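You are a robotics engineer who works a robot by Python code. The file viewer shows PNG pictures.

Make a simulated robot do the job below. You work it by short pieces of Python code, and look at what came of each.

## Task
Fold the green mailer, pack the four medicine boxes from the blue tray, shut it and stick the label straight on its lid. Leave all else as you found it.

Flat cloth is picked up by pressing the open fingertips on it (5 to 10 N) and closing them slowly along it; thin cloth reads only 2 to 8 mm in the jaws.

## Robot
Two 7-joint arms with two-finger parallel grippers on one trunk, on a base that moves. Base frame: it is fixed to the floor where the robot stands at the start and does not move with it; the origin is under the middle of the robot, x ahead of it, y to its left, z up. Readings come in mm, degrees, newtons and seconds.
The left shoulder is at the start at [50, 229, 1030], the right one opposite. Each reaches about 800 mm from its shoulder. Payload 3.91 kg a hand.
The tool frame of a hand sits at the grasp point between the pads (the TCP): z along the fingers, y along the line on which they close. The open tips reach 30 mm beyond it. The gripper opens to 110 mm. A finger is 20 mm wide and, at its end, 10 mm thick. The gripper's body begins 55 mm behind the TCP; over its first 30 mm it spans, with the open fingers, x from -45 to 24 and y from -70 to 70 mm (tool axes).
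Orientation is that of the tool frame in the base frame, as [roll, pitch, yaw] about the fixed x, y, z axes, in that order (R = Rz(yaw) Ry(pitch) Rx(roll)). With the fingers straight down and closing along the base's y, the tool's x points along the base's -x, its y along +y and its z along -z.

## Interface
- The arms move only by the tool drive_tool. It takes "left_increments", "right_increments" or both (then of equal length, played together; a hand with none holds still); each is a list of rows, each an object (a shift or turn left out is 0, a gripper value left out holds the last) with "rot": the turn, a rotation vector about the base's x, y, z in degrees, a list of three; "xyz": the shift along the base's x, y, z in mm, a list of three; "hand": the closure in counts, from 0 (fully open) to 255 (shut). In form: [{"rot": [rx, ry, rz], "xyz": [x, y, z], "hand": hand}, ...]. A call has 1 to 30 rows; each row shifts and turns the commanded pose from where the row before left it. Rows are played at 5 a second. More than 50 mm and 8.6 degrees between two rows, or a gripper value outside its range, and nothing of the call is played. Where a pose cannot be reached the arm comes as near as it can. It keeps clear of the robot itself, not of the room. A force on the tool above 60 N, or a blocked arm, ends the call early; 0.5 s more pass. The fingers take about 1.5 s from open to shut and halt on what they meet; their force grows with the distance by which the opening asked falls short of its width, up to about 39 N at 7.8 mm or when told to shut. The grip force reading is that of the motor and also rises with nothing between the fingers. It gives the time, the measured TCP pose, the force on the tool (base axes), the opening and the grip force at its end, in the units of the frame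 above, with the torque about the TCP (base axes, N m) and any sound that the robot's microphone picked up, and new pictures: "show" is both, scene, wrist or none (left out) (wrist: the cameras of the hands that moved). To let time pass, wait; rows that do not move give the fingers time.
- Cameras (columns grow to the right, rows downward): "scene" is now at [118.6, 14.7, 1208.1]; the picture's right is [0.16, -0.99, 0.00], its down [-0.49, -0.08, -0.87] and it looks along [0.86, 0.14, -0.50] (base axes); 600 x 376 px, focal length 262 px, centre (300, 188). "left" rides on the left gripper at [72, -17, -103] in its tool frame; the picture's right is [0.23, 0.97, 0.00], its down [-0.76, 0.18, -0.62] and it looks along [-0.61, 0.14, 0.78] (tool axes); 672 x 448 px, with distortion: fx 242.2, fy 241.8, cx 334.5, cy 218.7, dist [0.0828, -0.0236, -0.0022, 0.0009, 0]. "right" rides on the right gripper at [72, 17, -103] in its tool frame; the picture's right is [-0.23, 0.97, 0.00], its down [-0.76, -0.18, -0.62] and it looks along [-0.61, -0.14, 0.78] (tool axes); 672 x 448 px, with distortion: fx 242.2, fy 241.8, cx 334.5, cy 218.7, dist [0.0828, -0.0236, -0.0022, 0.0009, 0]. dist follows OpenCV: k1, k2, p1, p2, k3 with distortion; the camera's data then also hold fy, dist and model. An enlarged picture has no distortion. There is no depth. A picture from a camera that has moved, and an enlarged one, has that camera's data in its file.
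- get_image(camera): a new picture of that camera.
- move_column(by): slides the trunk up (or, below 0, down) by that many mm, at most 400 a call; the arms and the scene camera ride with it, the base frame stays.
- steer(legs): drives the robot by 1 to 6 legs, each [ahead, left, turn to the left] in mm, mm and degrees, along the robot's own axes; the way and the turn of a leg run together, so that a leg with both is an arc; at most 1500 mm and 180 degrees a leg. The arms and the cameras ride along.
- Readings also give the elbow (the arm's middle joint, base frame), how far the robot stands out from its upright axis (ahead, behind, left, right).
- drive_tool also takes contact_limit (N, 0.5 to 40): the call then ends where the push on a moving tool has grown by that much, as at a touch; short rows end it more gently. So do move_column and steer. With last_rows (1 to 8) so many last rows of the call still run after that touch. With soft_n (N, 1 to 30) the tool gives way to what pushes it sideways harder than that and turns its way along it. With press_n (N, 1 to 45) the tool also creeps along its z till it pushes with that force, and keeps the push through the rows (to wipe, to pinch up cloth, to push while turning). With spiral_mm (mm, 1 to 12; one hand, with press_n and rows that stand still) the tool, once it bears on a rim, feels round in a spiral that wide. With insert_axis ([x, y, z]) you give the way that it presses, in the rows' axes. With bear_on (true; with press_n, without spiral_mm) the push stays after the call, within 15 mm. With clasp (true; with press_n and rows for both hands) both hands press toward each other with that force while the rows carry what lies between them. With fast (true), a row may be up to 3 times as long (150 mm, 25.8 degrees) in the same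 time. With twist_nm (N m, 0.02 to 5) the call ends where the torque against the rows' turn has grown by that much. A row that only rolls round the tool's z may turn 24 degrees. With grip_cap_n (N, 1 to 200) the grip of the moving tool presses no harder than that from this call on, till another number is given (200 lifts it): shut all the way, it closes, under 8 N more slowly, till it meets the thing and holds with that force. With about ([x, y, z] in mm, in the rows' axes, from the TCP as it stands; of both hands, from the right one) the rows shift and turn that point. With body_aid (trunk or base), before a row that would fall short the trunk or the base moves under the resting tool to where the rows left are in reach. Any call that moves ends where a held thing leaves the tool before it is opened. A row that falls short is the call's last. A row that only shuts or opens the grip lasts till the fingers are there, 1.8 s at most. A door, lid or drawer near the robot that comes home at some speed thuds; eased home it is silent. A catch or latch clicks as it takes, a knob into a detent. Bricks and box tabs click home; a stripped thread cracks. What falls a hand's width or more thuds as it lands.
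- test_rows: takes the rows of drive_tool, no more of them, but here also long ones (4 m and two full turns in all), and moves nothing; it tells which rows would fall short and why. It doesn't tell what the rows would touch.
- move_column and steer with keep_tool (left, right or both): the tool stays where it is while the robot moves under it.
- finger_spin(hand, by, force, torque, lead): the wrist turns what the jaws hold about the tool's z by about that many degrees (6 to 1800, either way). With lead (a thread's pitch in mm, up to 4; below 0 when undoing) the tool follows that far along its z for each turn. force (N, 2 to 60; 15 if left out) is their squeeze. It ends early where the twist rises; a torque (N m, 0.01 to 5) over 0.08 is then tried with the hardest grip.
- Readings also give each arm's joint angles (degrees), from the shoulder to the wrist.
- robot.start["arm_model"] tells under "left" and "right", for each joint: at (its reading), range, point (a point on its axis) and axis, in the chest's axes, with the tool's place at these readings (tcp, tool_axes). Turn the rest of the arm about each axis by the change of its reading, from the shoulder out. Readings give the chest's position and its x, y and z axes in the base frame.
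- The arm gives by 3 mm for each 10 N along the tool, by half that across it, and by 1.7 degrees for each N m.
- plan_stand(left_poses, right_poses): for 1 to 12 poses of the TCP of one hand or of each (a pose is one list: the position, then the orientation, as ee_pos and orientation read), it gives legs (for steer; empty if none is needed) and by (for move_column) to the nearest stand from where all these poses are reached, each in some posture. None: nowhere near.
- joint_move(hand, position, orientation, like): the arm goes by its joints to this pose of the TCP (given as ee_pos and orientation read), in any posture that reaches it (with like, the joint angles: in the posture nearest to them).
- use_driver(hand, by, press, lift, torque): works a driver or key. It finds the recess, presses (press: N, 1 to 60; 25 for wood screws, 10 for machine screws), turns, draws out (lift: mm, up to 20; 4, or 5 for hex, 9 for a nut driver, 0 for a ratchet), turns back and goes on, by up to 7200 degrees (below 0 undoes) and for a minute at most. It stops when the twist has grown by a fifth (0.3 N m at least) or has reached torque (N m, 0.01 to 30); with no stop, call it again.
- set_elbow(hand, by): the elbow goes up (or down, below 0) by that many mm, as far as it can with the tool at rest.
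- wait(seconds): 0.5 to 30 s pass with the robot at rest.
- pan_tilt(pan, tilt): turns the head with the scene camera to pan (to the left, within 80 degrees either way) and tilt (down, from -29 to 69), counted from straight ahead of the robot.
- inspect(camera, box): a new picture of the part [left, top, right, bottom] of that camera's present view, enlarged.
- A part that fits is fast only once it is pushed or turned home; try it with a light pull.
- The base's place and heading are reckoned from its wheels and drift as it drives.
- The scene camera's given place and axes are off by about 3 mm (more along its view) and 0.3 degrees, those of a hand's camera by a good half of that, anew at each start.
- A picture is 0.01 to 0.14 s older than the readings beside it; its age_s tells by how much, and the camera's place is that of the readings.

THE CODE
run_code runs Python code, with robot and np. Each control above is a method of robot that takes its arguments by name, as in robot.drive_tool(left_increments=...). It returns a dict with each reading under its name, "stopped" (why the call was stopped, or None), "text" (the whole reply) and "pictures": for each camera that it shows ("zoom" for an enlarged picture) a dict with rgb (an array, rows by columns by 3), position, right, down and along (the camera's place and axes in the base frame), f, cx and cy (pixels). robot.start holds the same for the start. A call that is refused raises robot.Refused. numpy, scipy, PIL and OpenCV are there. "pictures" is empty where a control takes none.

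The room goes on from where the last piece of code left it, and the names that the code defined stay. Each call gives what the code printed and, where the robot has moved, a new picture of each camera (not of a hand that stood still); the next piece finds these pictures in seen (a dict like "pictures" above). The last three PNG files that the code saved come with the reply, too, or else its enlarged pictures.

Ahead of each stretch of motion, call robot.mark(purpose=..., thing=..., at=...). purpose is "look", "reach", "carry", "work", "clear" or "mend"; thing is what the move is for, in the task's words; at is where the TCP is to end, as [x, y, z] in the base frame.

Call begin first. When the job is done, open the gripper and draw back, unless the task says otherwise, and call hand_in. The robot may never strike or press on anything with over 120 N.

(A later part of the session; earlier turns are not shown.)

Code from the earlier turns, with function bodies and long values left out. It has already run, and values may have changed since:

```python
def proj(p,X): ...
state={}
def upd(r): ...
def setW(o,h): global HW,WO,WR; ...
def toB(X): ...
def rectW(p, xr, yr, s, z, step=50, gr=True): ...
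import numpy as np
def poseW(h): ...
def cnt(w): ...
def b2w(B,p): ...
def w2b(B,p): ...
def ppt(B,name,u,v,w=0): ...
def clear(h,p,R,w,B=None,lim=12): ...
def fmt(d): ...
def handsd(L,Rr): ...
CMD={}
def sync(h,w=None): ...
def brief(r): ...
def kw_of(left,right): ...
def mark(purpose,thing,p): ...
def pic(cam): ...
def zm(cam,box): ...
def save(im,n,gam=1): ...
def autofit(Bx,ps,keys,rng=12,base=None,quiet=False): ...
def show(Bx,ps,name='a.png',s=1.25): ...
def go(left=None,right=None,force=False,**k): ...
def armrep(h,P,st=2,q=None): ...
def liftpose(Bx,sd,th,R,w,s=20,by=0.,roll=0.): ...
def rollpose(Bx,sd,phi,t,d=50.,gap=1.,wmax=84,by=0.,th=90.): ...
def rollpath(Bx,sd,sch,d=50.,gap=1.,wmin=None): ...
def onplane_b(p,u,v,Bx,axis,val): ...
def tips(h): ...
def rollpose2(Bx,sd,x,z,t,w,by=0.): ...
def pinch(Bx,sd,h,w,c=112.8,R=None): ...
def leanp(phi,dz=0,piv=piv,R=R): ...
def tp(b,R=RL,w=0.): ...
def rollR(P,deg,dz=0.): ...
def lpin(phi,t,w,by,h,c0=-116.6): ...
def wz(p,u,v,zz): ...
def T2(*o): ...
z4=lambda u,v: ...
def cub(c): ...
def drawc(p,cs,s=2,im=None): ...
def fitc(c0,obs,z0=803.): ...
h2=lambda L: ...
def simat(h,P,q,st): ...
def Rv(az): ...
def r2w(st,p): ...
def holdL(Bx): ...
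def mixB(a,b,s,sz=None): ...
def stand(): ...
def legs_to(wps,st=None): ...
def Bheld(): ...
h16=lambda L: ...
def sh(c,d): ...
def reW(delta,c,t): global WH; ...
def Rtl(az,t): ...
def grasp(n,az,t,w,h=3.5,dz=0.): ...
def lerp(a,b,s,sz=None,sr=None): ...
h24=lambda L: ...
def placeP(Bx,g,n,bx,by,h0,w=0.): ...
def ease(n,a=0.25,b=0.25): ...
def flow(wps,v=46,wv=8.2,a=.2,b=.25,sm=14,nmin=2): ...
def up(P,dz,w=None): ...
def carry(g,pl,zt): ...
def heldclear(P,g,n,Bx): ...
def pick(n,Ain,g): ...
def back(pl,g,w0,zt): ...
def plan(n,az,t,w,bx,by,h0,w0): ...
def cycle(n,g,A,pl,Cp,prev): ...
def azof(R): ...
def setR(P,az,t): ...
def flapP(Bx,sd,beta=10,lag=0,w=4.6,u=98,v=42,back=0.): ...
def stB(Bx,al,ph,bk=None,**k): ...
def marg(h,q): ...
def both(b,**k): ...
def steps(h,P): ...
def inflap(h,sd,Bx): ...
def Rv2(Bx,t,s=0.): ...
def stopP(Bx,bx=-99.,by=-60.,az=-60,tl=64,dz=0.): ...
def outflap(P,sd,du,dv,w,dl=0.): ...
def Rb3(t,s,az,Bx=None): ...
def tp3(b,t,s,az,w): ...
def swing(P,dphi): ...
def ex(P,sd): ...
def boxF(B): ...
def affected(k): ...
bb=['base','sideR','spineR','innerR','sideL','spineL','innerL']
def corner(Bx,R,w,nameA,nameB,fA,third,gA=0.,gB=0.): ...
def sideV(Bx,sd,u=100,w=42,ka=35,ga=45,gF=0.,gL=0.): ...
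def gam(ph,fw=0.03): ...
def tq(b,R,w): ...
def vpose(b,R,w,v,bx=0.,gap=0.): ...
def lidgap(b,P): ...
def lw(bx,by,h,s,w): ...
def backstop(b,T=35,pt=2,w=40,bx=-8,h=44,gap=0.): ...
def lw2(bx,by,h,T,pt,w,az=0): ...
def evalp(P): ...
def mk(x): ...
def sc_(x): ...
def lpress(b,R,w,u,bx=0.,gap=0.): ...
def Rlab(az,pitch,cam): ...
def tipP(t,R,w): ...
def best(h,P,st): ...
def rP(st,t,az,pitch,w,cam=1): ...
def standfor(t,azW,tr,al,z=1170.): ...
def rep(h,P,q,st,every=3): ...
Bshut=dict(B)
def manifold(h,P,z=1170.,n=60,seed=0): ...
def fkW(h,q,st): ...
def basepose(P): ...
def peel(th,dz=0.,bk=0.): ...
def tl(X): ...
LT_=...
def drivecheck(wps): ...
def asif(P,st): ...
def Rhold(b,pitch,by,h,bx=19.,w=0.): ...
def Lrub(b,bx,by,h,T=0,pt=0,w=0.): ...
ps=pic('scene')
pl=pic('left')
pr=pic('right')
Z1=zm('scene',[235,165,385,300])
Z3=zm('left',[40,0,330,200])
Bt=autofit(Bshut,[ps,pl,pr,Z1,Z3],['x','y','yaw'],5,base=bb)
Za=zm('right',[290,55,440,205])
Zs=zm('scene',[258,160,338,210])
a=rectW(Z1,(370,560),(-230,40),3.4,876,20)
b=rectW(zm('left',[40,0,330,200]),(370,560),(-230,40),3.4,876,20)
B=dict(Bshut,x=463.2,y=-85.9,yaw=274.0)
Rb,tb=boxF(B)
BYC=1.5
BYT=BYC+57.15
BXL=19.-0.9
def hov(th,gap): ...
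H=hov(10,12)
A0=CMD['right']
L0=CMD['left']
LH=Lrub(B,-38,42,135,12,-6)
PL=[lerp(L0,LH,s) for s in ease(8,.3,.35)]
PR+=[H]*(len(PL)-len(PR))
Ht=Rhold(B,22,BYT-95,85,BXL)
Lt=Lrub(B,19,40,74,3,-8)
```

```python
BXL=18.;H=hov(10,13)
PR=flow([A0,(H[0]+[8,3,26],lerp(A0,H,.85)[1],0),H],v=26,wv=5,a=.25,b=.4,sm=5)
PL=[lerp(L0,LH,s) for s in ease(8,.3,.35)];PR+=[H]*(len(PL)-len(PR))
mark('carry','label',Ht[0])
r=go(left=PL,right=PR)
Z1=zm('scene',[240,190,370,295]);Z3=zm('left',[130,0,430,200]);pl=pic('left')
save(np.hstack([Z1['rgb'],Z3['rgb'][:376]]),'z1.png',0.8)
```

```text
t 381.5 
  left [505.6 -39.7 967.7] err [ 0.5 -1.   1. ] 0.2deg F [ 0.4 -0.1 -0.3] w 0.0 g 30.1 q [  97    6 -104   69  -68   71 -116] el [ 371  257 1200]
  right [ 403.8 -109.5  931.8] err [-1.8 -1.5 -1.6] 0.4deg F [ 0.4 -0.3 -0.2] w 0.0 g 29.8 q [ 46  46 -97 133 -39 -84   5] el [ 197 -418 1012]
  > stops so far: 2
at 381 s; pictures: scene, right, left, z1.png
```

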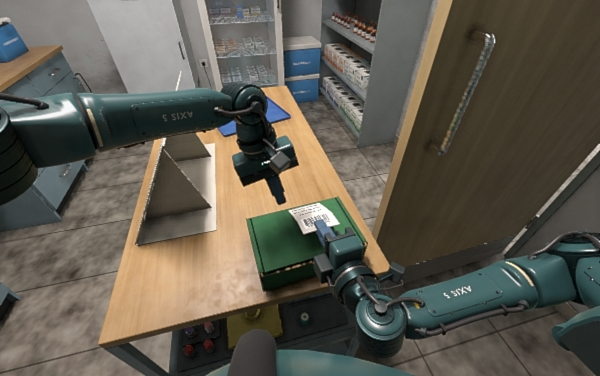

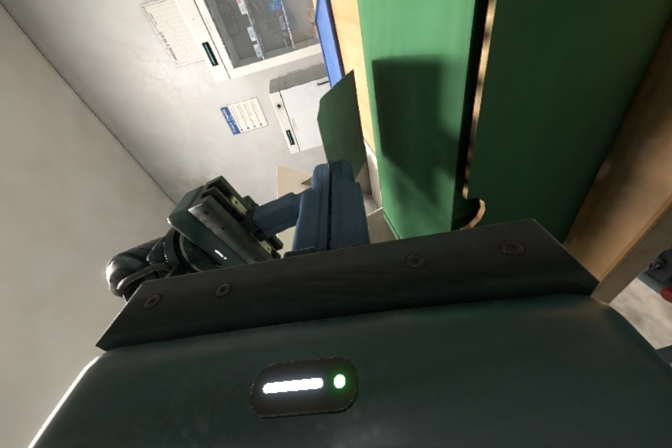

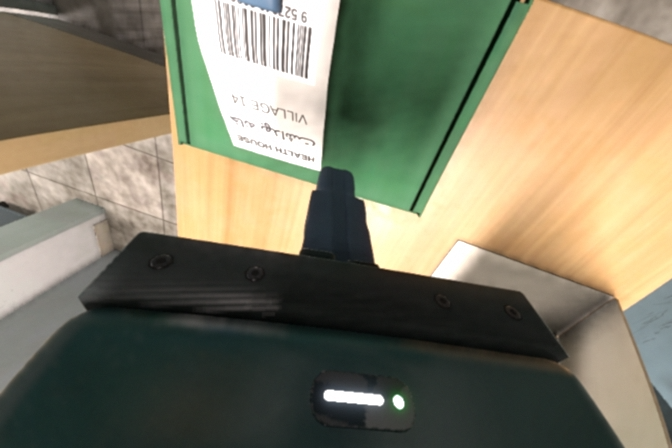

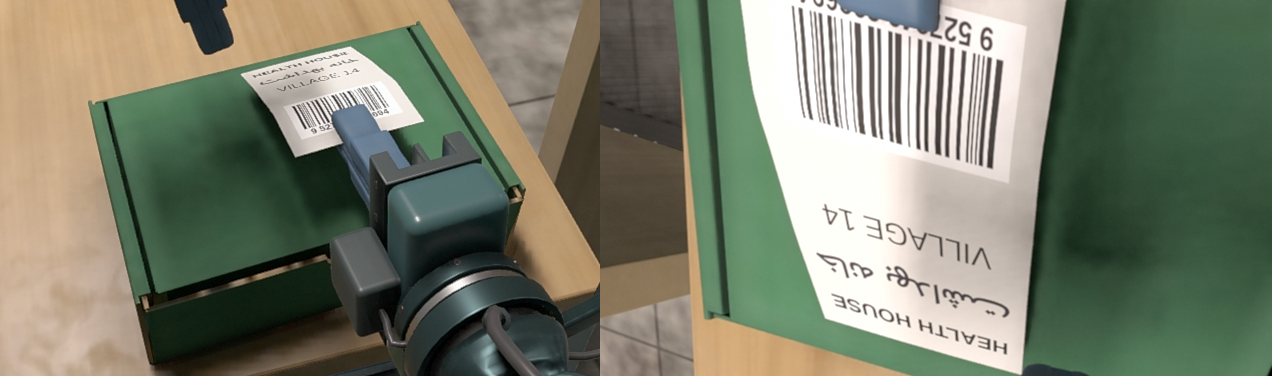

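```python
Za=zm('right',[290,55,440,205]);Z4=zm('left',[290,110,470,230]);save(np.hstack([Za['rgb'],Z4['rgb']]),'z1.png',0.7)
for k,o in dict(TR=((Z1,351,46),(Z3,224,318)),TL=((Z1,241,72),(Z3,422,373)),lidBR=((Z1,408,28),(Z3,128,319))).items():
    e=T2(*o);print(k,w2b(B,e[0]).round(1),e[1])
print('lid by scene',[w2b(B,wz(Z1,*p,876)).round(1) for p in [(106,101),(408,28),(157,293)]])
p,R=poseW('right');print({k:w2b(B,p+R@v).round(1) for k,v in LT_.items()})
for k,px in dict(BL=(296,157),BR=(424,120),TL=(241,72),TR=(351,46)).items():
    z_=(p+R@(LT_[k]+[0,1,0]))[2];print(k,w2b(B,wz(Z1,*px,z_)).round(1))
```

```text
TR [58.4 58.9 84.4] [0.7 0.7]
TL [-19.3  55.2  90. ] [1. 1.]
lidBR [110.1  77.8  67.6] [0.4 0.4]
lid by scene [array([-104.2,   73.3,   73.5]), array([107.5,  72.8,  73.5]), array([-103.1,  -70.4,   73.5])]
{'BL': array([-19.7, -48.9, 127.3]), 'BR': array([ 56.7, -48.6, 127.2]), 'TR': array([56.2, 57.2, 85.4]), 'TL': array([-20.4,  56.9,  85.8])}
BL [-16.4 -46.7 126.3]
BR [ 59.8 -45.  126.2]
TL [-17.1  59.8  84.8]
TR [59.1 59.3 84.5]
at 381 s; pictures: z1.png
```

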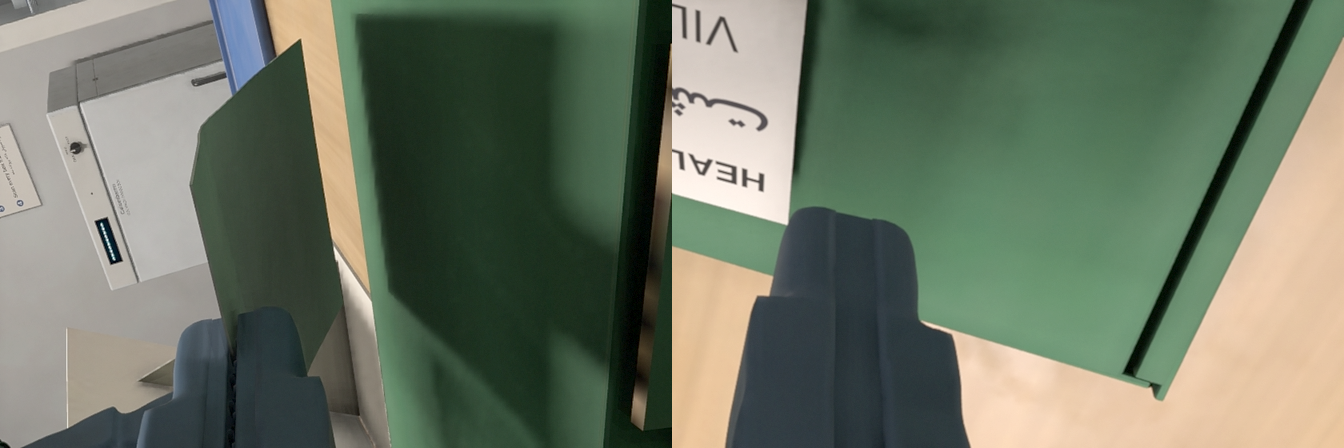

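```python
BYT=57.6;BXL=18.3
def lay(th,h):
    t=np.radians(th);d=h-73.5-20.4*np.sin(t);return Rhold(B,th,BYT-(20.4*np.cos(t)+np.sqrt(76.1**2-d*d)-0.012*d*d*0.2),h,BXL)
PR=[hov(10.2,10),hov(10.6,5),hov(11,0),lay(12,107),lay(13.3,99),lay(14.6,92.5),lay(15.6,88.5),lay(16,87)]
for p_ in PR: print(w2b(B,p_[0]+p_[1]@[0,0,30]).round(1),end=' ')
L0=CMD['left'];Lt=Lrub(B,21,40,92,0,-6)
PL=[lerp(L0,Lt,s,sz=s**2.2) for s in ease(8,.3,.35)]
print([round(handsd(l,r_)) for l,r_ in zip(PL,PR)],fmt(clear('right',*PR[-1],B,20)))
mark('carry','label',PR[-1][0])
r=go(left=PL,right=PR)
Z1=zm('scene',[240,190,370,295]);Za=zm('right',[280,30,460,210])
save(np.hstack([Z1['rgb'],Za['rgb'][:376]]),'z1.png',0.7)
```

```text
[ 18.3 -30.4 123. ] [ 18.3 -30.1 118.6] [ 18.3 -29.8 114.2] [ 18.3 -30.6 107. ] [ 18.3 -34.4  99. ] [ 18.3 -36.5  92.5] [ 18.3 -37.3  88.5] [ 18.3 -37.6  87. ] [69, 66, 62, 61, 63, 64, 65, 65] f+:lid=7 f+:tuck=13 f+:front=15 f-:lid=17
t 383.4 
  left [ 508.4 -104.   926. ] err [ 0.7 -0.1  1.7] 0.2deg F [ 0.9 -0.2  0.5] w 0.0 g 30.5 q [  91  -17 -109   39  -70   82 -120] el [ 351  136 1169]
  right [ 397.2 -110.   896.5] err [-1.  -1.2 -1.3] 0.2deg F [-0.5 -0.8 -0.6] w 0.0 g 29.6 q [ 44  46 -97 130 -36 -82   6] el [ 190 -416 1004]
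  > stops so far: 2
at 383 s; pictures: scene, right, left, z1.png
```

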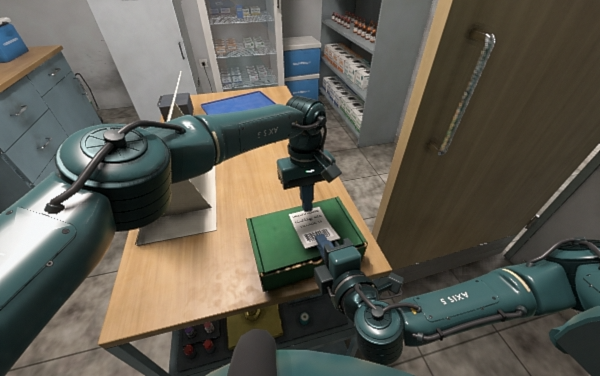

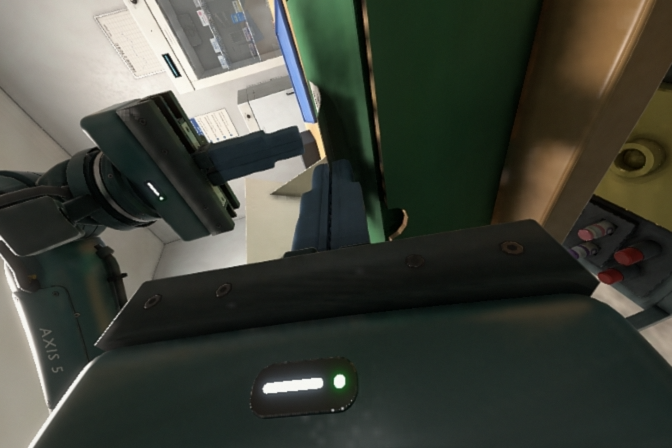

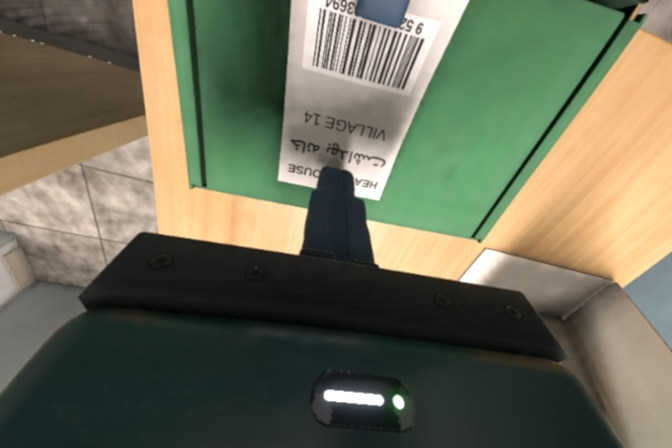

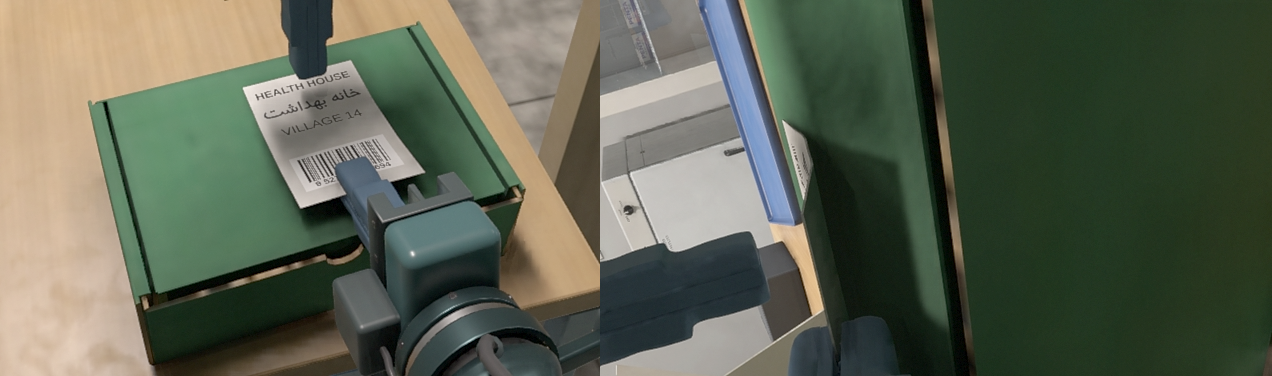

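```python
def rectB(p,s=3.6,h=73.5,xr=(-125,125),yr=(-90,90)):
    X,Y=np.meshgrid(np.arange(xr[0],xr[1],1/s),np.arange(yr[1],yr[0],-1/s));Rb,tb=boxF(B)
    P=np.stack([X,Y,np.full_like(X,h)],-1).reshape(-1,3)@Rb.T+tb
    o=toB(np.zeros(3));uv=np.asarray(proj(p,P@WR.T+o)).reshape(*X.shape,2).astype(np.float32)
    import cv2;return cv2.remap(np.ascontiguousarray(p['rgb']),uv[...,0],uv[...,1],cv2.INTER_CUBIC)
pl=pic('left');a=rectB(Z1);b=rectB(pl);save(np.hstack([a,b]),'t.png',0.8)
for k,px in dict(TL=(243,86),TR=(351,60)).items(): print(k,w2b(B,wz(Z1,*px,876.3)).round(1))
for k,px in dict(BL=(301,208),BR=(425,172)).items(): print(k,w2b(B,wz(Z1,*px,893)).round(1))
```

```text
TL [-16.9  57.2  73.8]
TR [58.5 56.5 73.8]
BL [-16.  -55.   90.5]
BR [ 59.8 -54.5  90.5]
at 383 s; pictures: t.png
```

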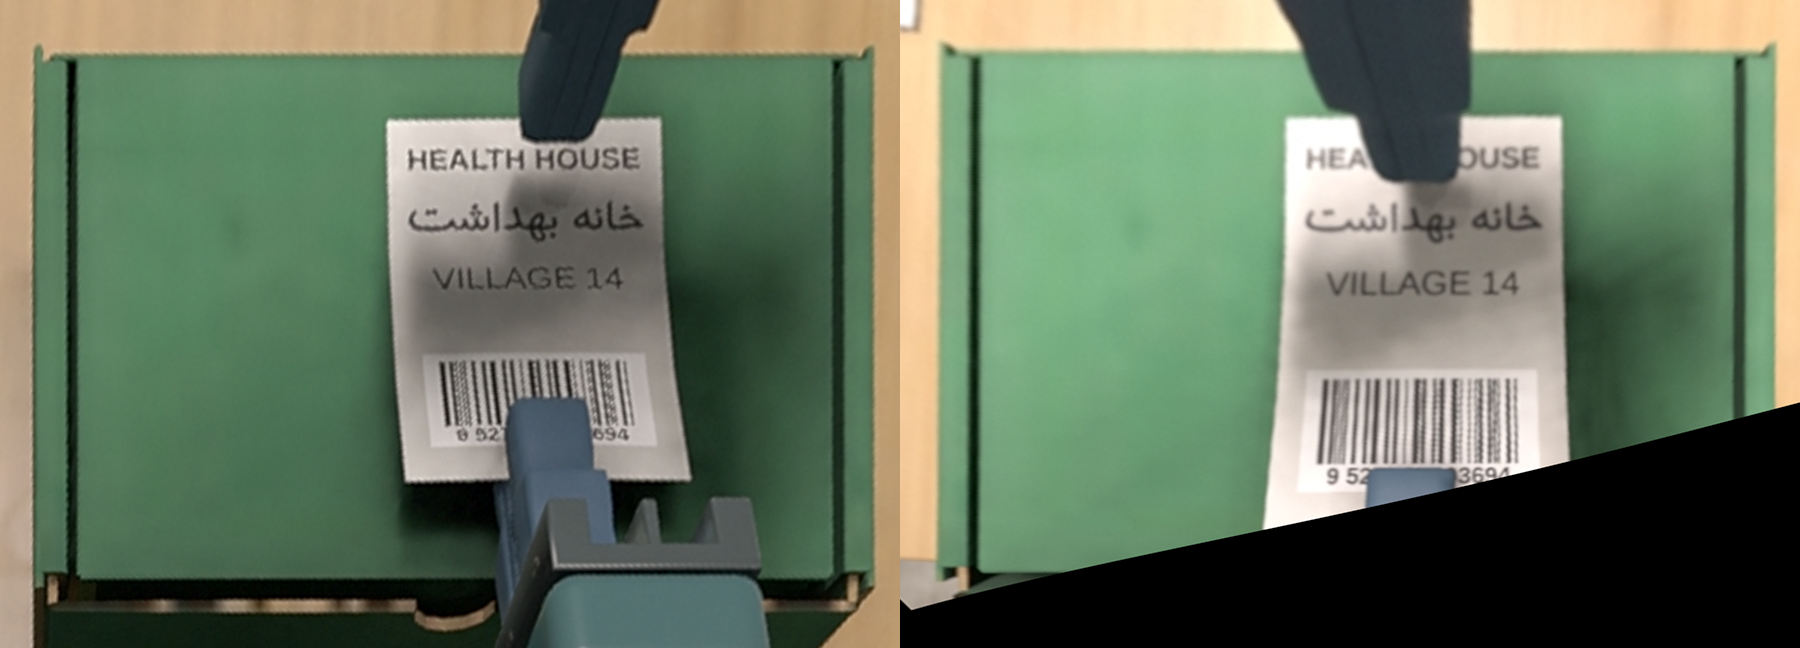

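```python
L0=CMD['left']
mark('work','label: press it onto the lid',L0[0]+[0,0,-20])
r=go(left=[up(L0,-d) for d in (6,12,16,19,22,25)],contact_limit=5)
print(tips('left'),CMD['left'][0])
Z1=zm('scene',[240,190,370,295]);Za=zm('right',[280,30,460,210])
save(np.hstack([Z1['rgb'],Za['rgb'][:376]]),'z1.png',0.7)
```

```text
t 385.3 STOP: stopped in row 6 (left hand): the force on the tool changed by as much as was asked; the commanded pose now lies on the row's line, as far along as the tool got
  left [ 507.5 -103.4  905.3] err [0. 0. 0.] 0.0deg F [-0.2  0.7 -0.4] w 0.0 g 31.0 q [  88  -17 -110   38  -70   80 -121] el [ 348  131 1159]
  right [ 397.3 -109.6  896.4] err [-0.9 -0.8 -1.4] 0.1deg F [ 1.1 -0.2 -0.2] w 0.0 g 30.4 q [ 44  46 -97 130 -36 -82   6] el [ 190 -416 1004]
  > stops so far: 2
  > stopped in row 6 (left hand): the force on the tool changed by as much as was asked; the commanded pose now lies on the row's line, as far along as the tool got
[array([20.6, 40. , 73. ]), array([20.6, 40. , 73. ])] [ 507.5 -103.4  905.3]
at 385 s; pictures: scene, left, z1.png
```

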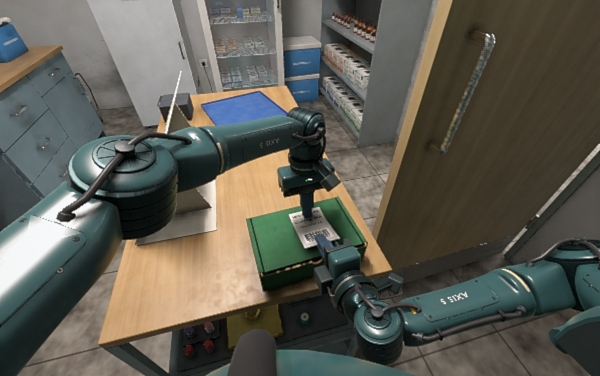

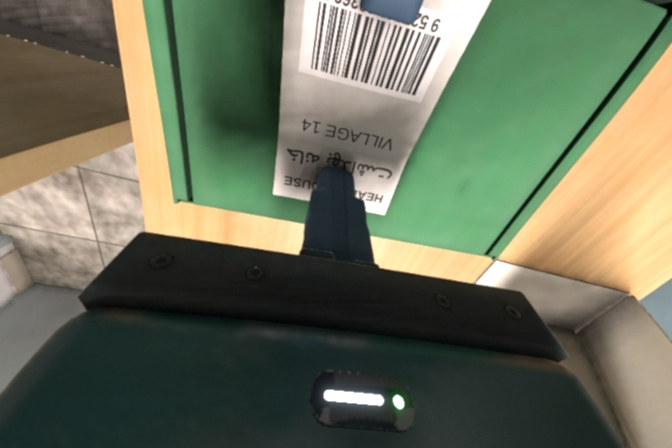

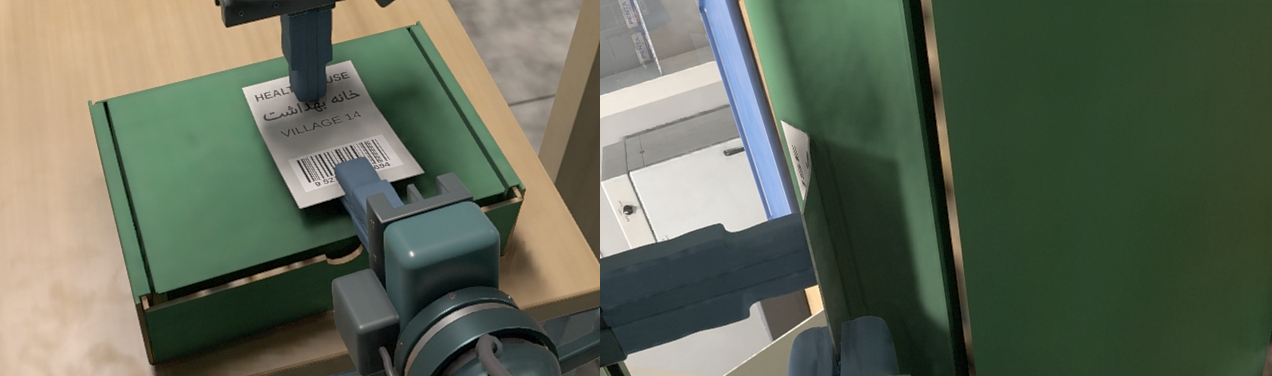

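```python
r=robot.drive_tool(left_increments=[{}]*4,press_n=6,bear_on=True);upd(r);brief(r);sync('left',0);print(tips('left'))
```

```text
t 386.2 
  left [ 507.5 -103.4  905.2] err [ 0.   0.  -0.1] 0.1deg F [-0.7  1.6  7.7] w 0.0 g 30.3 q [  88  -17 -110   38  -71   80 -121] el [ 348  134 1156]
  right [ 397.3 -109.6  896.4] err [-0.9 -0.8 -1.4] 0.2deg F [ 0.8  0.9 -1.1] w 0.0 g 30.3 q [ 44  46 -97 130 -36 -82   6] el [ 190 -416 1004]
  > left_mean force: [-0.83, -0.08, 5.6]
  > right_mean force: [0.83, 1.22, 0.04]
  > stops so far: 2
[array([20.6, 40. , 72.8]), array([20.6, 40. , 72.8])]
at 386 s; pictures: scene
```

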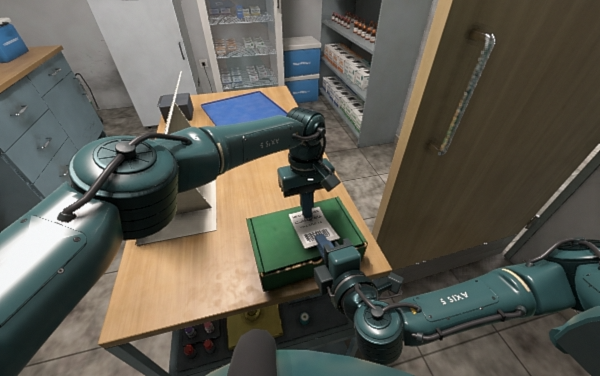

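```python
A0=CMD['right'];zt=A0[1][:,2];upv=-A0[1][:,1]
P=[(A0[0]+upv*1.5,A0[1],8),(A0[0]+upv*3.5,A0[1],12),(A0[0]+upv*3.5-zt*2,A0[1],12)]+[(A0[0]+upv*(3.5-d*0.12)-zt*d,A0[1],12) for d in (7,13,20,27,33)]
mark('clear','label',P[-1][0])
r=go(right=P,contact_limit=4,grip_cap_n=200)
Z1=zm('scene',[240,190,370,295]);Za=zm('right',[280,30,460,210])
save(np.hstack([Z1['rgb'],Za['rgb'][:376]]),'z1.png',0.7)
```

```text
t 388.7 
  left [ 507.5 -103.4  905.2] err [0. 0. 0.] 0.0deg F [-0.5  0.3  6.5] w 0.0 g 30.8 q [  88  -17 -110   38  -71   80 -121] el [ 348  134 1156]
  right [ 365.7 -111.2  904.9] err [-0.7 -0.2 -1.5] 0.2deg F [ 0.1 -0.4 -0.3] w 12.5 g 0.0 q [ 41  47 -99 136 -40 -86   4] el [ 178 -419 1002]
  > stops so far: 2
at 389 s; pictures: scene, right, z1.png
```

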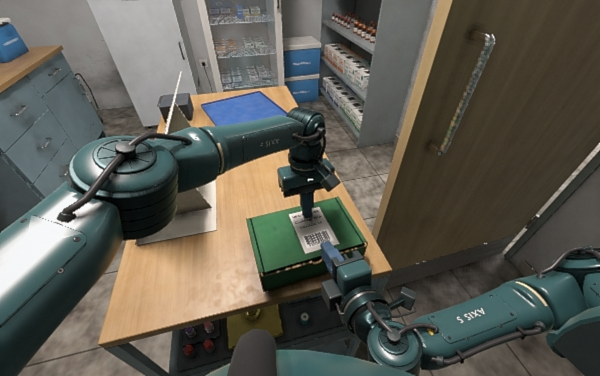

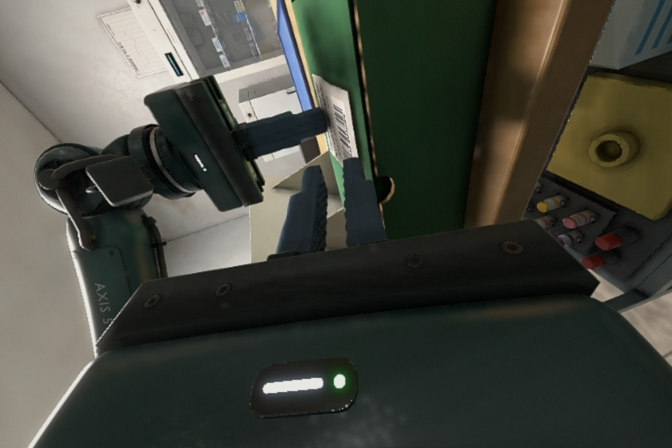

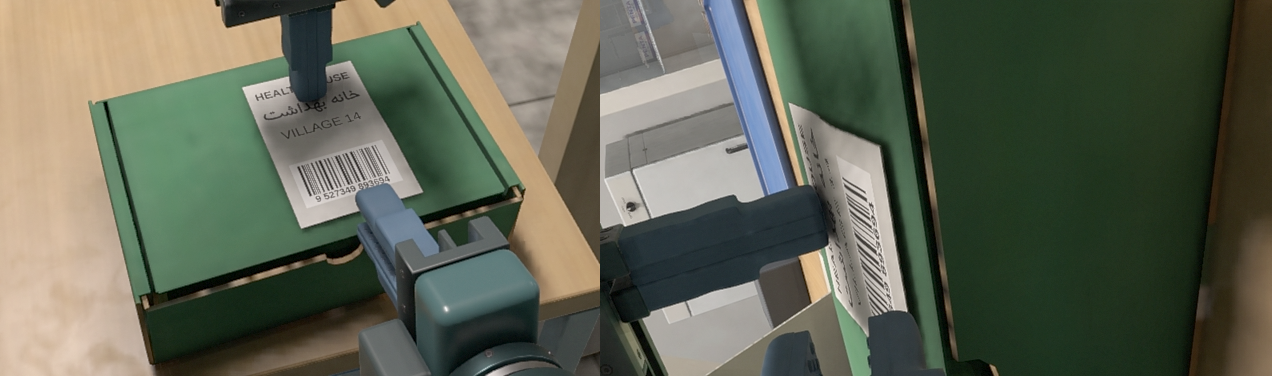

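```python
A0=CMD['right'];print(w2b(B,A0[0]+A0[1]@[0,0,30]), w2b(B,ppt(B,'front',0,52,-2.5)))
RS=Rhold(B,14,-83.5,46,24,0)
P=flow([A0,Rhold(B,16,-92,93,19,10),Rhold(B,15,-97,62,22,4),RS],v=20,a=.25,b=.35,sm=3)
for p_ in P: print(w2b(B,p_[0]+p_[1]@[0,0,30]).round(),fmt(clear('right',*p_,B,12)))
armrep('right',P,1);print(robot.test_rows(**kw_of(None,P))['text'])
```

```text
[ 18.3 -69.4  95.7] [ -0.  -82.2  51.5]
[ 19. -79.  95.] wrist:pelvis=1 f+:front=10
[ 20. -93.  85.] wrist:pelvis=-13
[ 22. -95.  66.] wrist:pelvis=-16 f-:front=11
[ 23. -88.  52.] wrist:pelvis=-9 f-:front=3 f+:front=7
[ 24. -84.  46.] wrist:pelvis=-4 f-:front=-1 f+:front=2 f-:tuck=9 f+:tuck=10
0 [ 40  47 -99 137 -41 -87   4] [ 175. -423.  998.] pelvis=8 
1 [  38   48 -101  136  -45  -88    5] [ 166. -424.  993.] pelvis=-6 
2 [  37   47 -103  133  -48  -86    8] [ 162. -423.  989.] pelvis=-9 
3 [  36   47 -103  129  -49  -85   11] [ 162. -421.  986.] pelvis=-3 
4 [  36   47 -103  127  -50  -84   12] [ 163. -419.  985.] pelvis=2 
every row is in reach
at 389 s; pictures: scene
```

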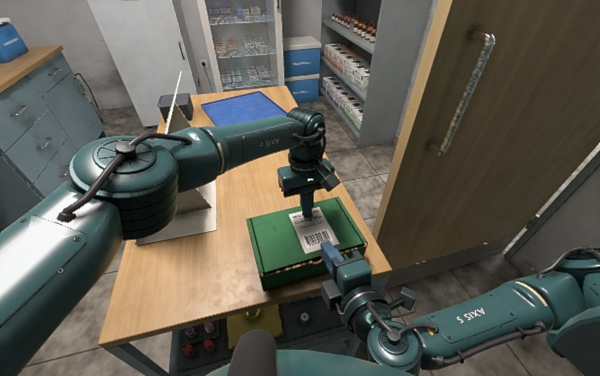

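```python
def Rh2(b,pitch,by,h,bx,w,yaw): return tipP(b2w(b,np.array([bx,by,h],float)),Rlab(b['yaw']+90+yaw,pitch,-1),w)
RS=Rh2(B,14,-86.5,47,24,0,27)
P=flow([A0,Rh2(B,16,-94,94,21,10,15),Rh2(B,15,-99,64,24,4,25),RS],v=20,wv=6.5,a=.25,b=.35,sm=3)
for p_ in P: print(w2b(B,p_[0]+p_[1]@[0,0,30]).round(),fmt(clear('right',*p_,B,12)))
armrep('right',P,1);print(robot.test_rows(**kw_of(None,P))['text'])
```

```text
[ 19. -73.  95.] wrist:pelvis=7 f+:front=11
[ 20. -82.  95.] wrist:pelvis=0 f+:front=10
[ 21. -92.  94.] wrist:pelvis=10
[ 22. -96.  80.] f+:front=12
[ 24. -96.  62.] f-:front=7 f+:front=10
[ 24. -90.  52.] f-:front=0 f+:front=4 f-:tuck=11
[ 24. -87.  47.] f-:front=-1 f+:front=1 f-:tuck=7 f+:tuck=9
0 [  42   49 -100  136  -40  -83    4] [ 174. -430. 1007.] pelvis=14 
1 [  43   54 -102  138  -42  -76    6] [ 162. -447. 1023.] pelvis=12 
2 [  44   60 -104  139  -45  -67    8] [ 147. -465. 1043.] pelvis=18 
3 [  44   63 -106  136  -52  -57   13] [ 134. -475. 1056.] chandle=29 
4 [  44   65 -106  131  -59  -49   20] [ 128. -480. 1061.] chandle=25 
5 [  44   64 -106  128  -62  -47   23] [ 130. -477. 1058.] chandle=27 
6 [  44   64 -106  127  -64  -46   25] [ 132. -476. 1057.] chandle=28 
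every row is in reach
at 389 s; pictures: scene
```

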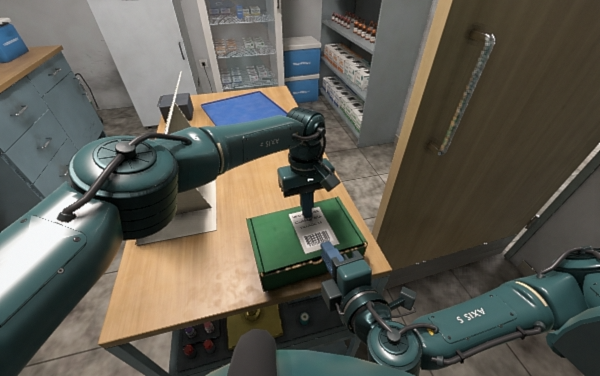

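```python
RS=Rh2(B,14,-88,47,24,0,24)
P=flow([A0,Rh2(B,16,-94,94,21,10,15),Rh2(B,15,-99,64,24,4,23),RS],v=20,wv=6.5,a=.25,b=.35,sm=3)
mark('reach','mailer: steady it while the label is smoothed',RS[0])
r=go(right=P)
print(tips('right'))
L0=CMD['left']
S=[Lrub(B,20.6,by,72.8,0,pt) for by,pt in [(38,-5.5),(33,-4.5),(27,-3),(22,-2)]]
d=L0[0]-Lrub(B,20.6,40,72.8,0,-6)[0];S=[(p_[0]+d,p_[1],0) for p_ in S]
mark('work','label: smooth it onto the lid',Lrub(B,20.6,-50,71)[0])
r=go(left=S,press_n=5);sync('left',0);print(tips('left'))
Z1=zm('scene',[240,190,370,295]);pl=pic('left');save(np.hstack([rectB(Z1),rectB(pl)]),'t.png',0.8)
```

```text
t 390.6 
  left [ 507.5 -103.4  905.2] err [0. 0. 0.] 0.0deg F [-1.4 -0.1  5.8] w 0.0 g 30.5 q [  88  -17 -110   37  -71   80 -121] el [ 348  134 1156]
  right [ 349.  -131.4  855.2] err [-2.3 -1.8 -1.6] 0.2deg F [-0.9  0.1 -0.2] w 0.0 g 30.4 q [  43   63 -107  127  -62  -51   24] el [ 134 -473 1050]
  > stops so far: 2
[array([ 25.6, -90.4,  45.5]), array([ 25.6, -90.4,  45.5])]
t 391.8 
  left [ 489.4 -104.1  904.3] err [0. 0. 0.] 0.0deg F [1.2 0.3 3.2] w 0.0 g 30.1 q [  91  -14 -111   51  -73   75 -112] el [ 356  153 1168]
  right [ 348.9 -131.3  855.5] err [-2.5 -1.7 -1.3] 0.1deg F [-0.6  1.1  1.4] w 0.0 g 29.9 q [  43   63 -107  127  -62  -51   23] el [ 133 -473 1054]
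  > stops so far: 2
[array([20.1, 23.9, 71.8]), array([20.1, 23.9, 71.8])]
at 392 s; pictures: scene, right, left, t.png
```

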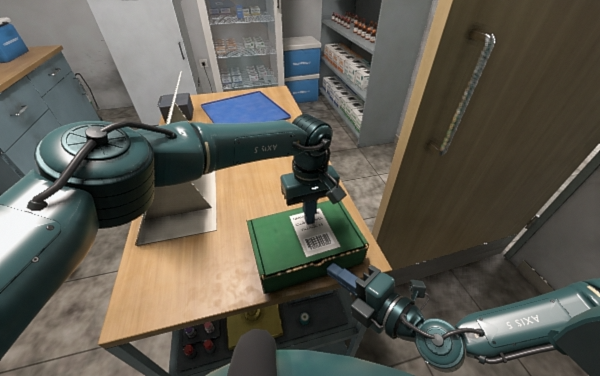

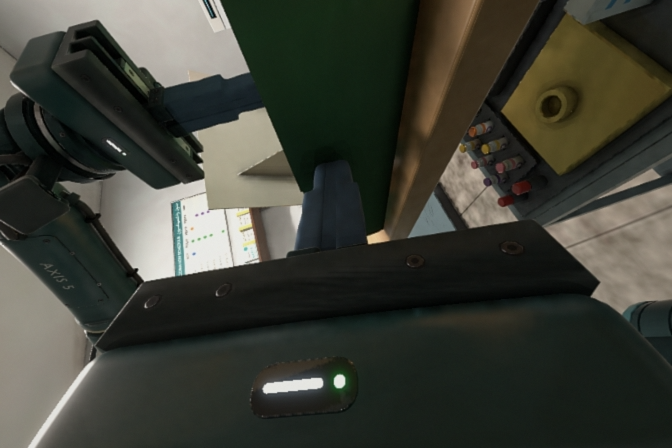

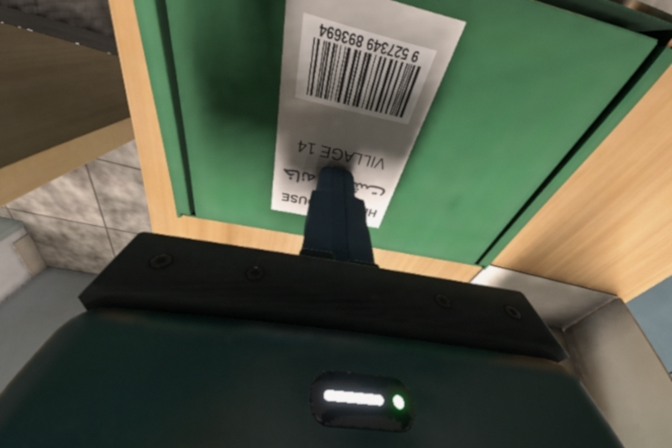

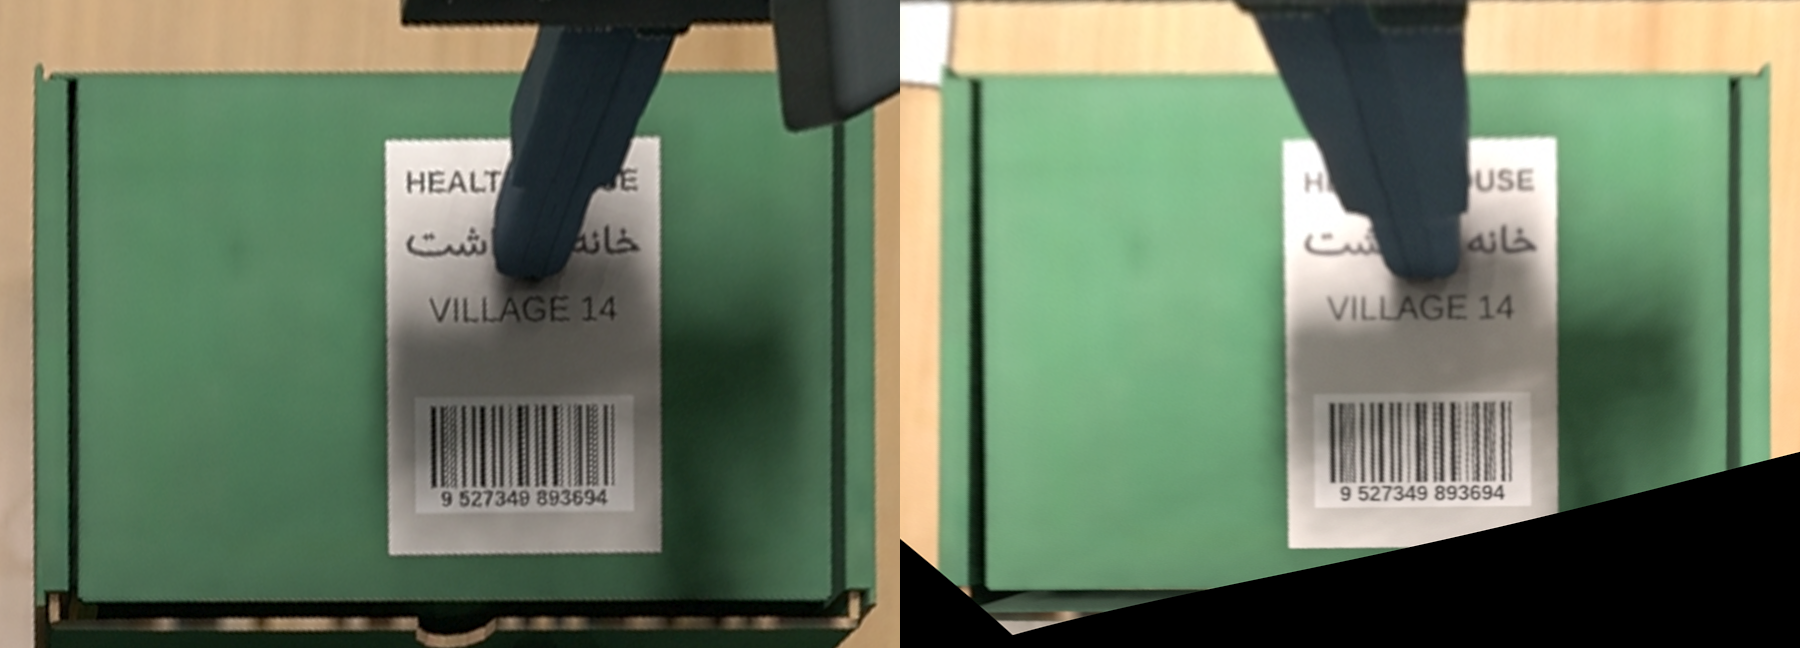

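```python
sh_=-5.2*Rb[:,1];B=dict(B,x=B['x']+sh_[0],y=B['y']+sh_[1]);Rb,tb=boxF(B)
L0=CMD['left'];t0=tips('left')[0];print(t0)
d=L0[0]-Lrub(B,t0[0],t0[1],t0[2],0,-2)[0]
S=[Lrub(B,20.4,by,t0[2]-(t0[1]-by)*0.04,0,pt) for by,pt in [(24,-1.5),(16,-.5),(7,.5),(-2,1.5),(-11,2),(-20,2.5),(-29,2.5),(-38,2.5),(-46,2.5),(-51,2.5),(-53,2.5)]]
S=[(p_[0]+d,p_[1],0) for p_ in S];print(min(handsd(p_,CMD['right']) for p_ in S))
r=go(left=S,press_n=5);sync('left',0);print(tips('left'))
Z1=zm('scene',[240,190,370,295]);pl=pic('left');save(np.hstack([rectB(Z1),rectB(pl)]),'t.png',0.8);save(Z1['rgb'],'z1.png',.7)
```

```text
[20.1 29.1 71.8]
17.75660042268519
t 394.3 
  left [ 406.3 -110.7  901.6] err [0. 0. 0.] 0.0deg F [4.2 1.6 5.1] w 0.0 g 29.9 q [  97  -11 -113   76  -79   68  -89] el [ 361  165 1196]
  right [ 348.7 -131.5  855.4] err [-2.7 -1.9 -1.4] 0.1deg F [-1.1  0.2 -0.3] w 0.0 g 30.5 q [  43   63 -107  127  -62  -51   23] el [ 133 -473 1054]
  > stops so far: 2
[array([ 20.6, -52.2,  69.1]), array([ 20.6, -52.2,  69.1])]
at 394 s; pictures: scene, left, t.png, z1.png
```

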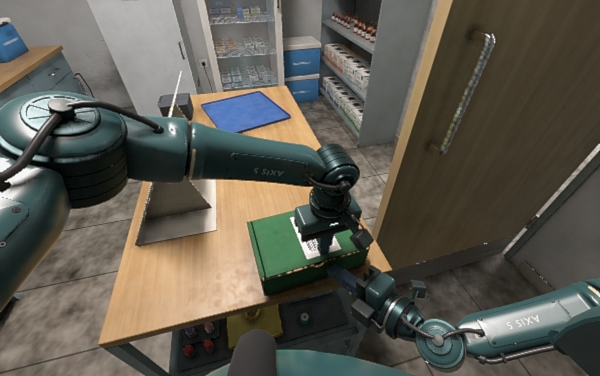

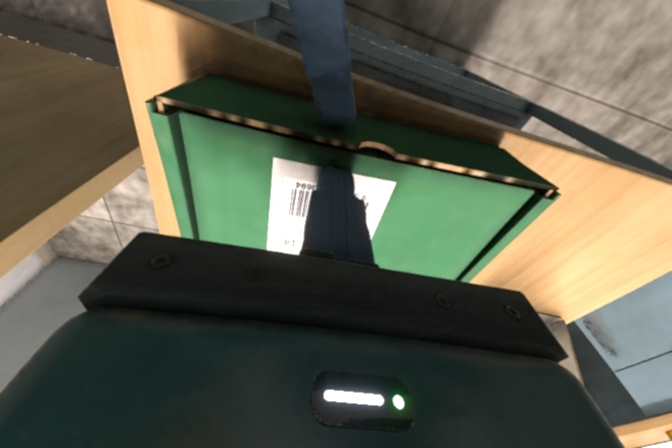

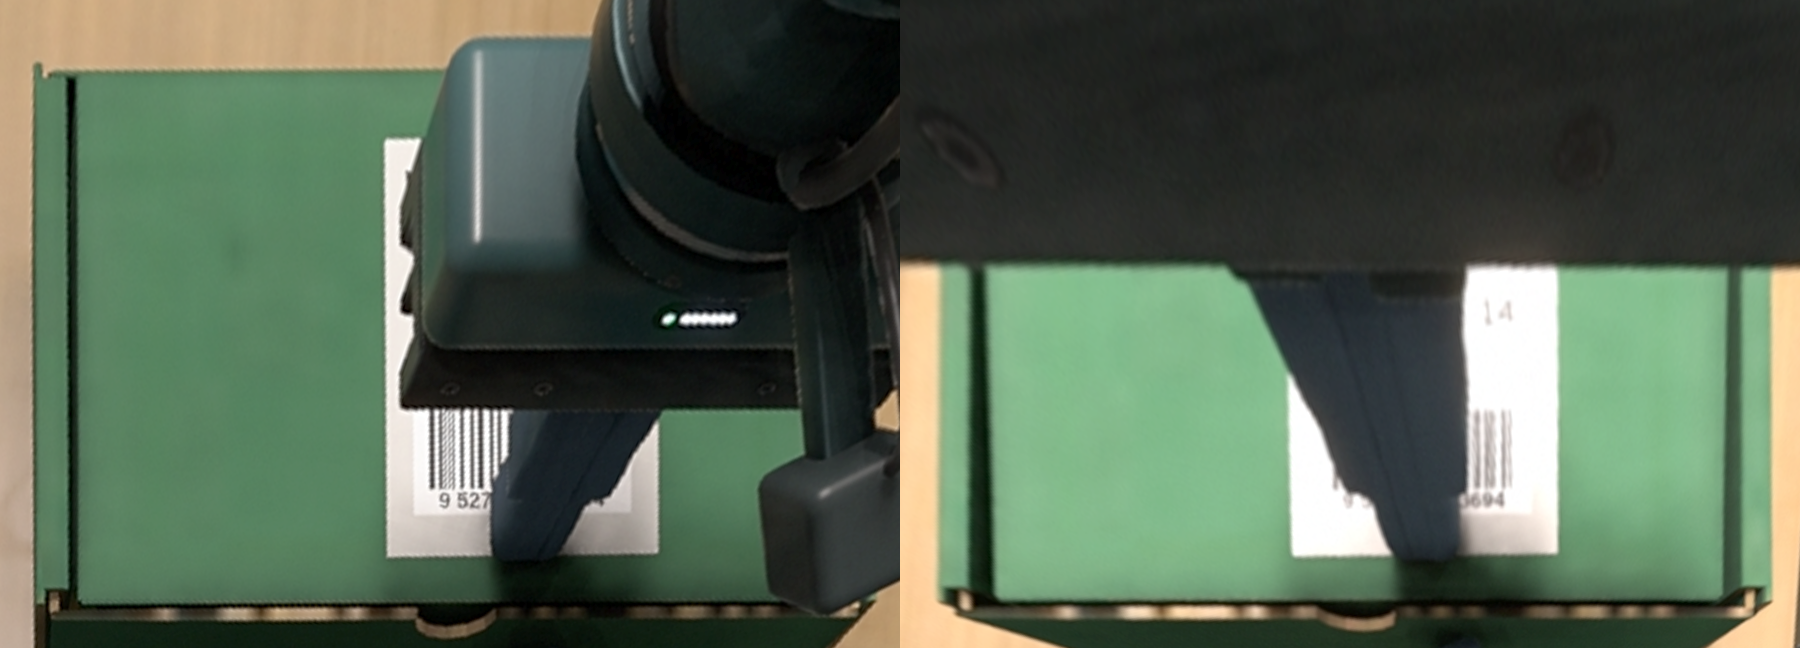

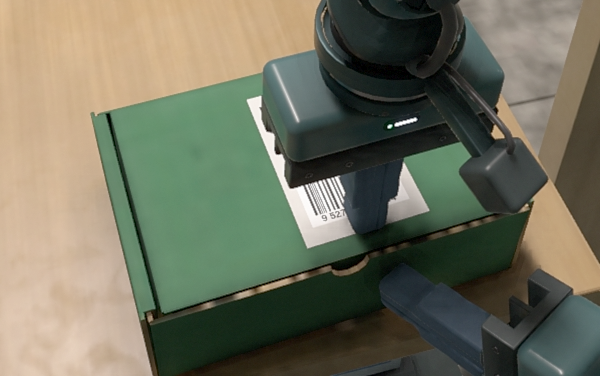

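```python
sh_=-5.0*Rb[:,1];B=dict(B,x=B['x']+sh_[0],y=B['y']+sh_[1]);Rb,tb=boxF(B)
def hl(by): return 72.9-(46-by)*0.038
def stroke(bx,T=0):
    L0=CMD['left'];t0=tips('left')[0]
    S0=Lrub(B,bx,47,hl(47)+1.2,T,1.5)
    P=flow([L0,Lrub(B,t0[0]+(bx-t0[0])*.1,t0[1]+6,t0[2]+13,T/2,2.5),Lrub(B,t0[0]+(bx-t0[0])*.9,40,86,T,1.5),S0],v=34,a=.25,b=.4,sm=3)
    S=[S0,S0]+[Lrub(B,bx,by,hl(by)+1.2,T,pt) for by,pt in [(44,1.5),(37,1.5),(27,1.5),(16,1.5),(5,1.5),(-6,1.5),(-17,1.5),(-28,1.2),(-38,1),(-46,.5),(-51,0),(-53,0)]]
    print(min(handsd(p_,CMD['right']) for p_ in P+S),robot.test_rows(**kw_of(P+S,None))['text'][:200])
    return P,S
P,S=stroke(47);armrep('left',P+S,4)
mark('work','label: smooth it onto the lid',S[-1][0])
r=go(left=P);print(tips('left'))
r=go(left=S,press_n=4.5);sync('left',0);print(tips('left'),state['left_ft_torque'])
Z1=zm('scene',[240,190,370,295]);pl=pic('left');save(np.hstack([rectB(Z1),rectB(pl)]),'t.png',0.8)
```

```text
16.794546356931626 every row is in reach
0 [  97  -11 -112   75  -79   70  -91] [ 359.  166. 1201.]  
4 [  87  -19 -104   40  -83   78 -114] [ 342.  121. 1150.]  
8 [  88  -18 -105   45  -82   78 -111] [ 345.  127. 1154.]  
12 [  90  -15 -107   59  -82   75 -100] [ 352.  142. 1167.]  
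16 [  91  -14 -107   68  -83   75  -93] [ 354.  149. 1170.]  
18 [  90  -14 -106   69  -84   75  -92] [ 355.  150. 1168.]  
t 395.9 
  left [ 499.4 -129.4  906.1] err [-3.   0.9 -0.5] 0.3deg F [ 0.   0.8 -0.3] w 0.0 g 30.3 q [  90  -20 -111   43  -76   75 -113] el [ 341  120 1164]
  right [ 349.  -131.4  855.5] err [-2.4 -1.7 -1.3] 0.1deg F [-1.5  0.1  0.9] w 0.0 g 30.6 q [  43   63 -107  127  -62  -51   23] el [ 133 -473 1054]
  > stops so far: 2
[array([45.9, 44.2, 73.6]), array([45.9, 44.2, 73.6])]
t 399.1 
  left [ 400.  -135.8  900.2] err [0. 0. 0.] 0.0deg F [3.  1.  6.8] w 0.0 g 30.9 q [  94  -15 -111   70  -78   71  -91] el [ 352  142 1186]
  right [ 348.5 -131.3  855.5] err [-2.9 -1.7 -1.3] 0.1deg F [-1.1  0.4 -0.2] w 0.0 g 30.0 q [  43   63 -107  127  -62  -51   23] el [ 133 -473 1054]
  > stops so far: 2
[array([ 45.3, -56.1,  67.7]), array([ 45.3, -56.1,  67.7])] [0.16, -0.11, 0.02]
at 399 s; pictures: scene, left, t.png
```

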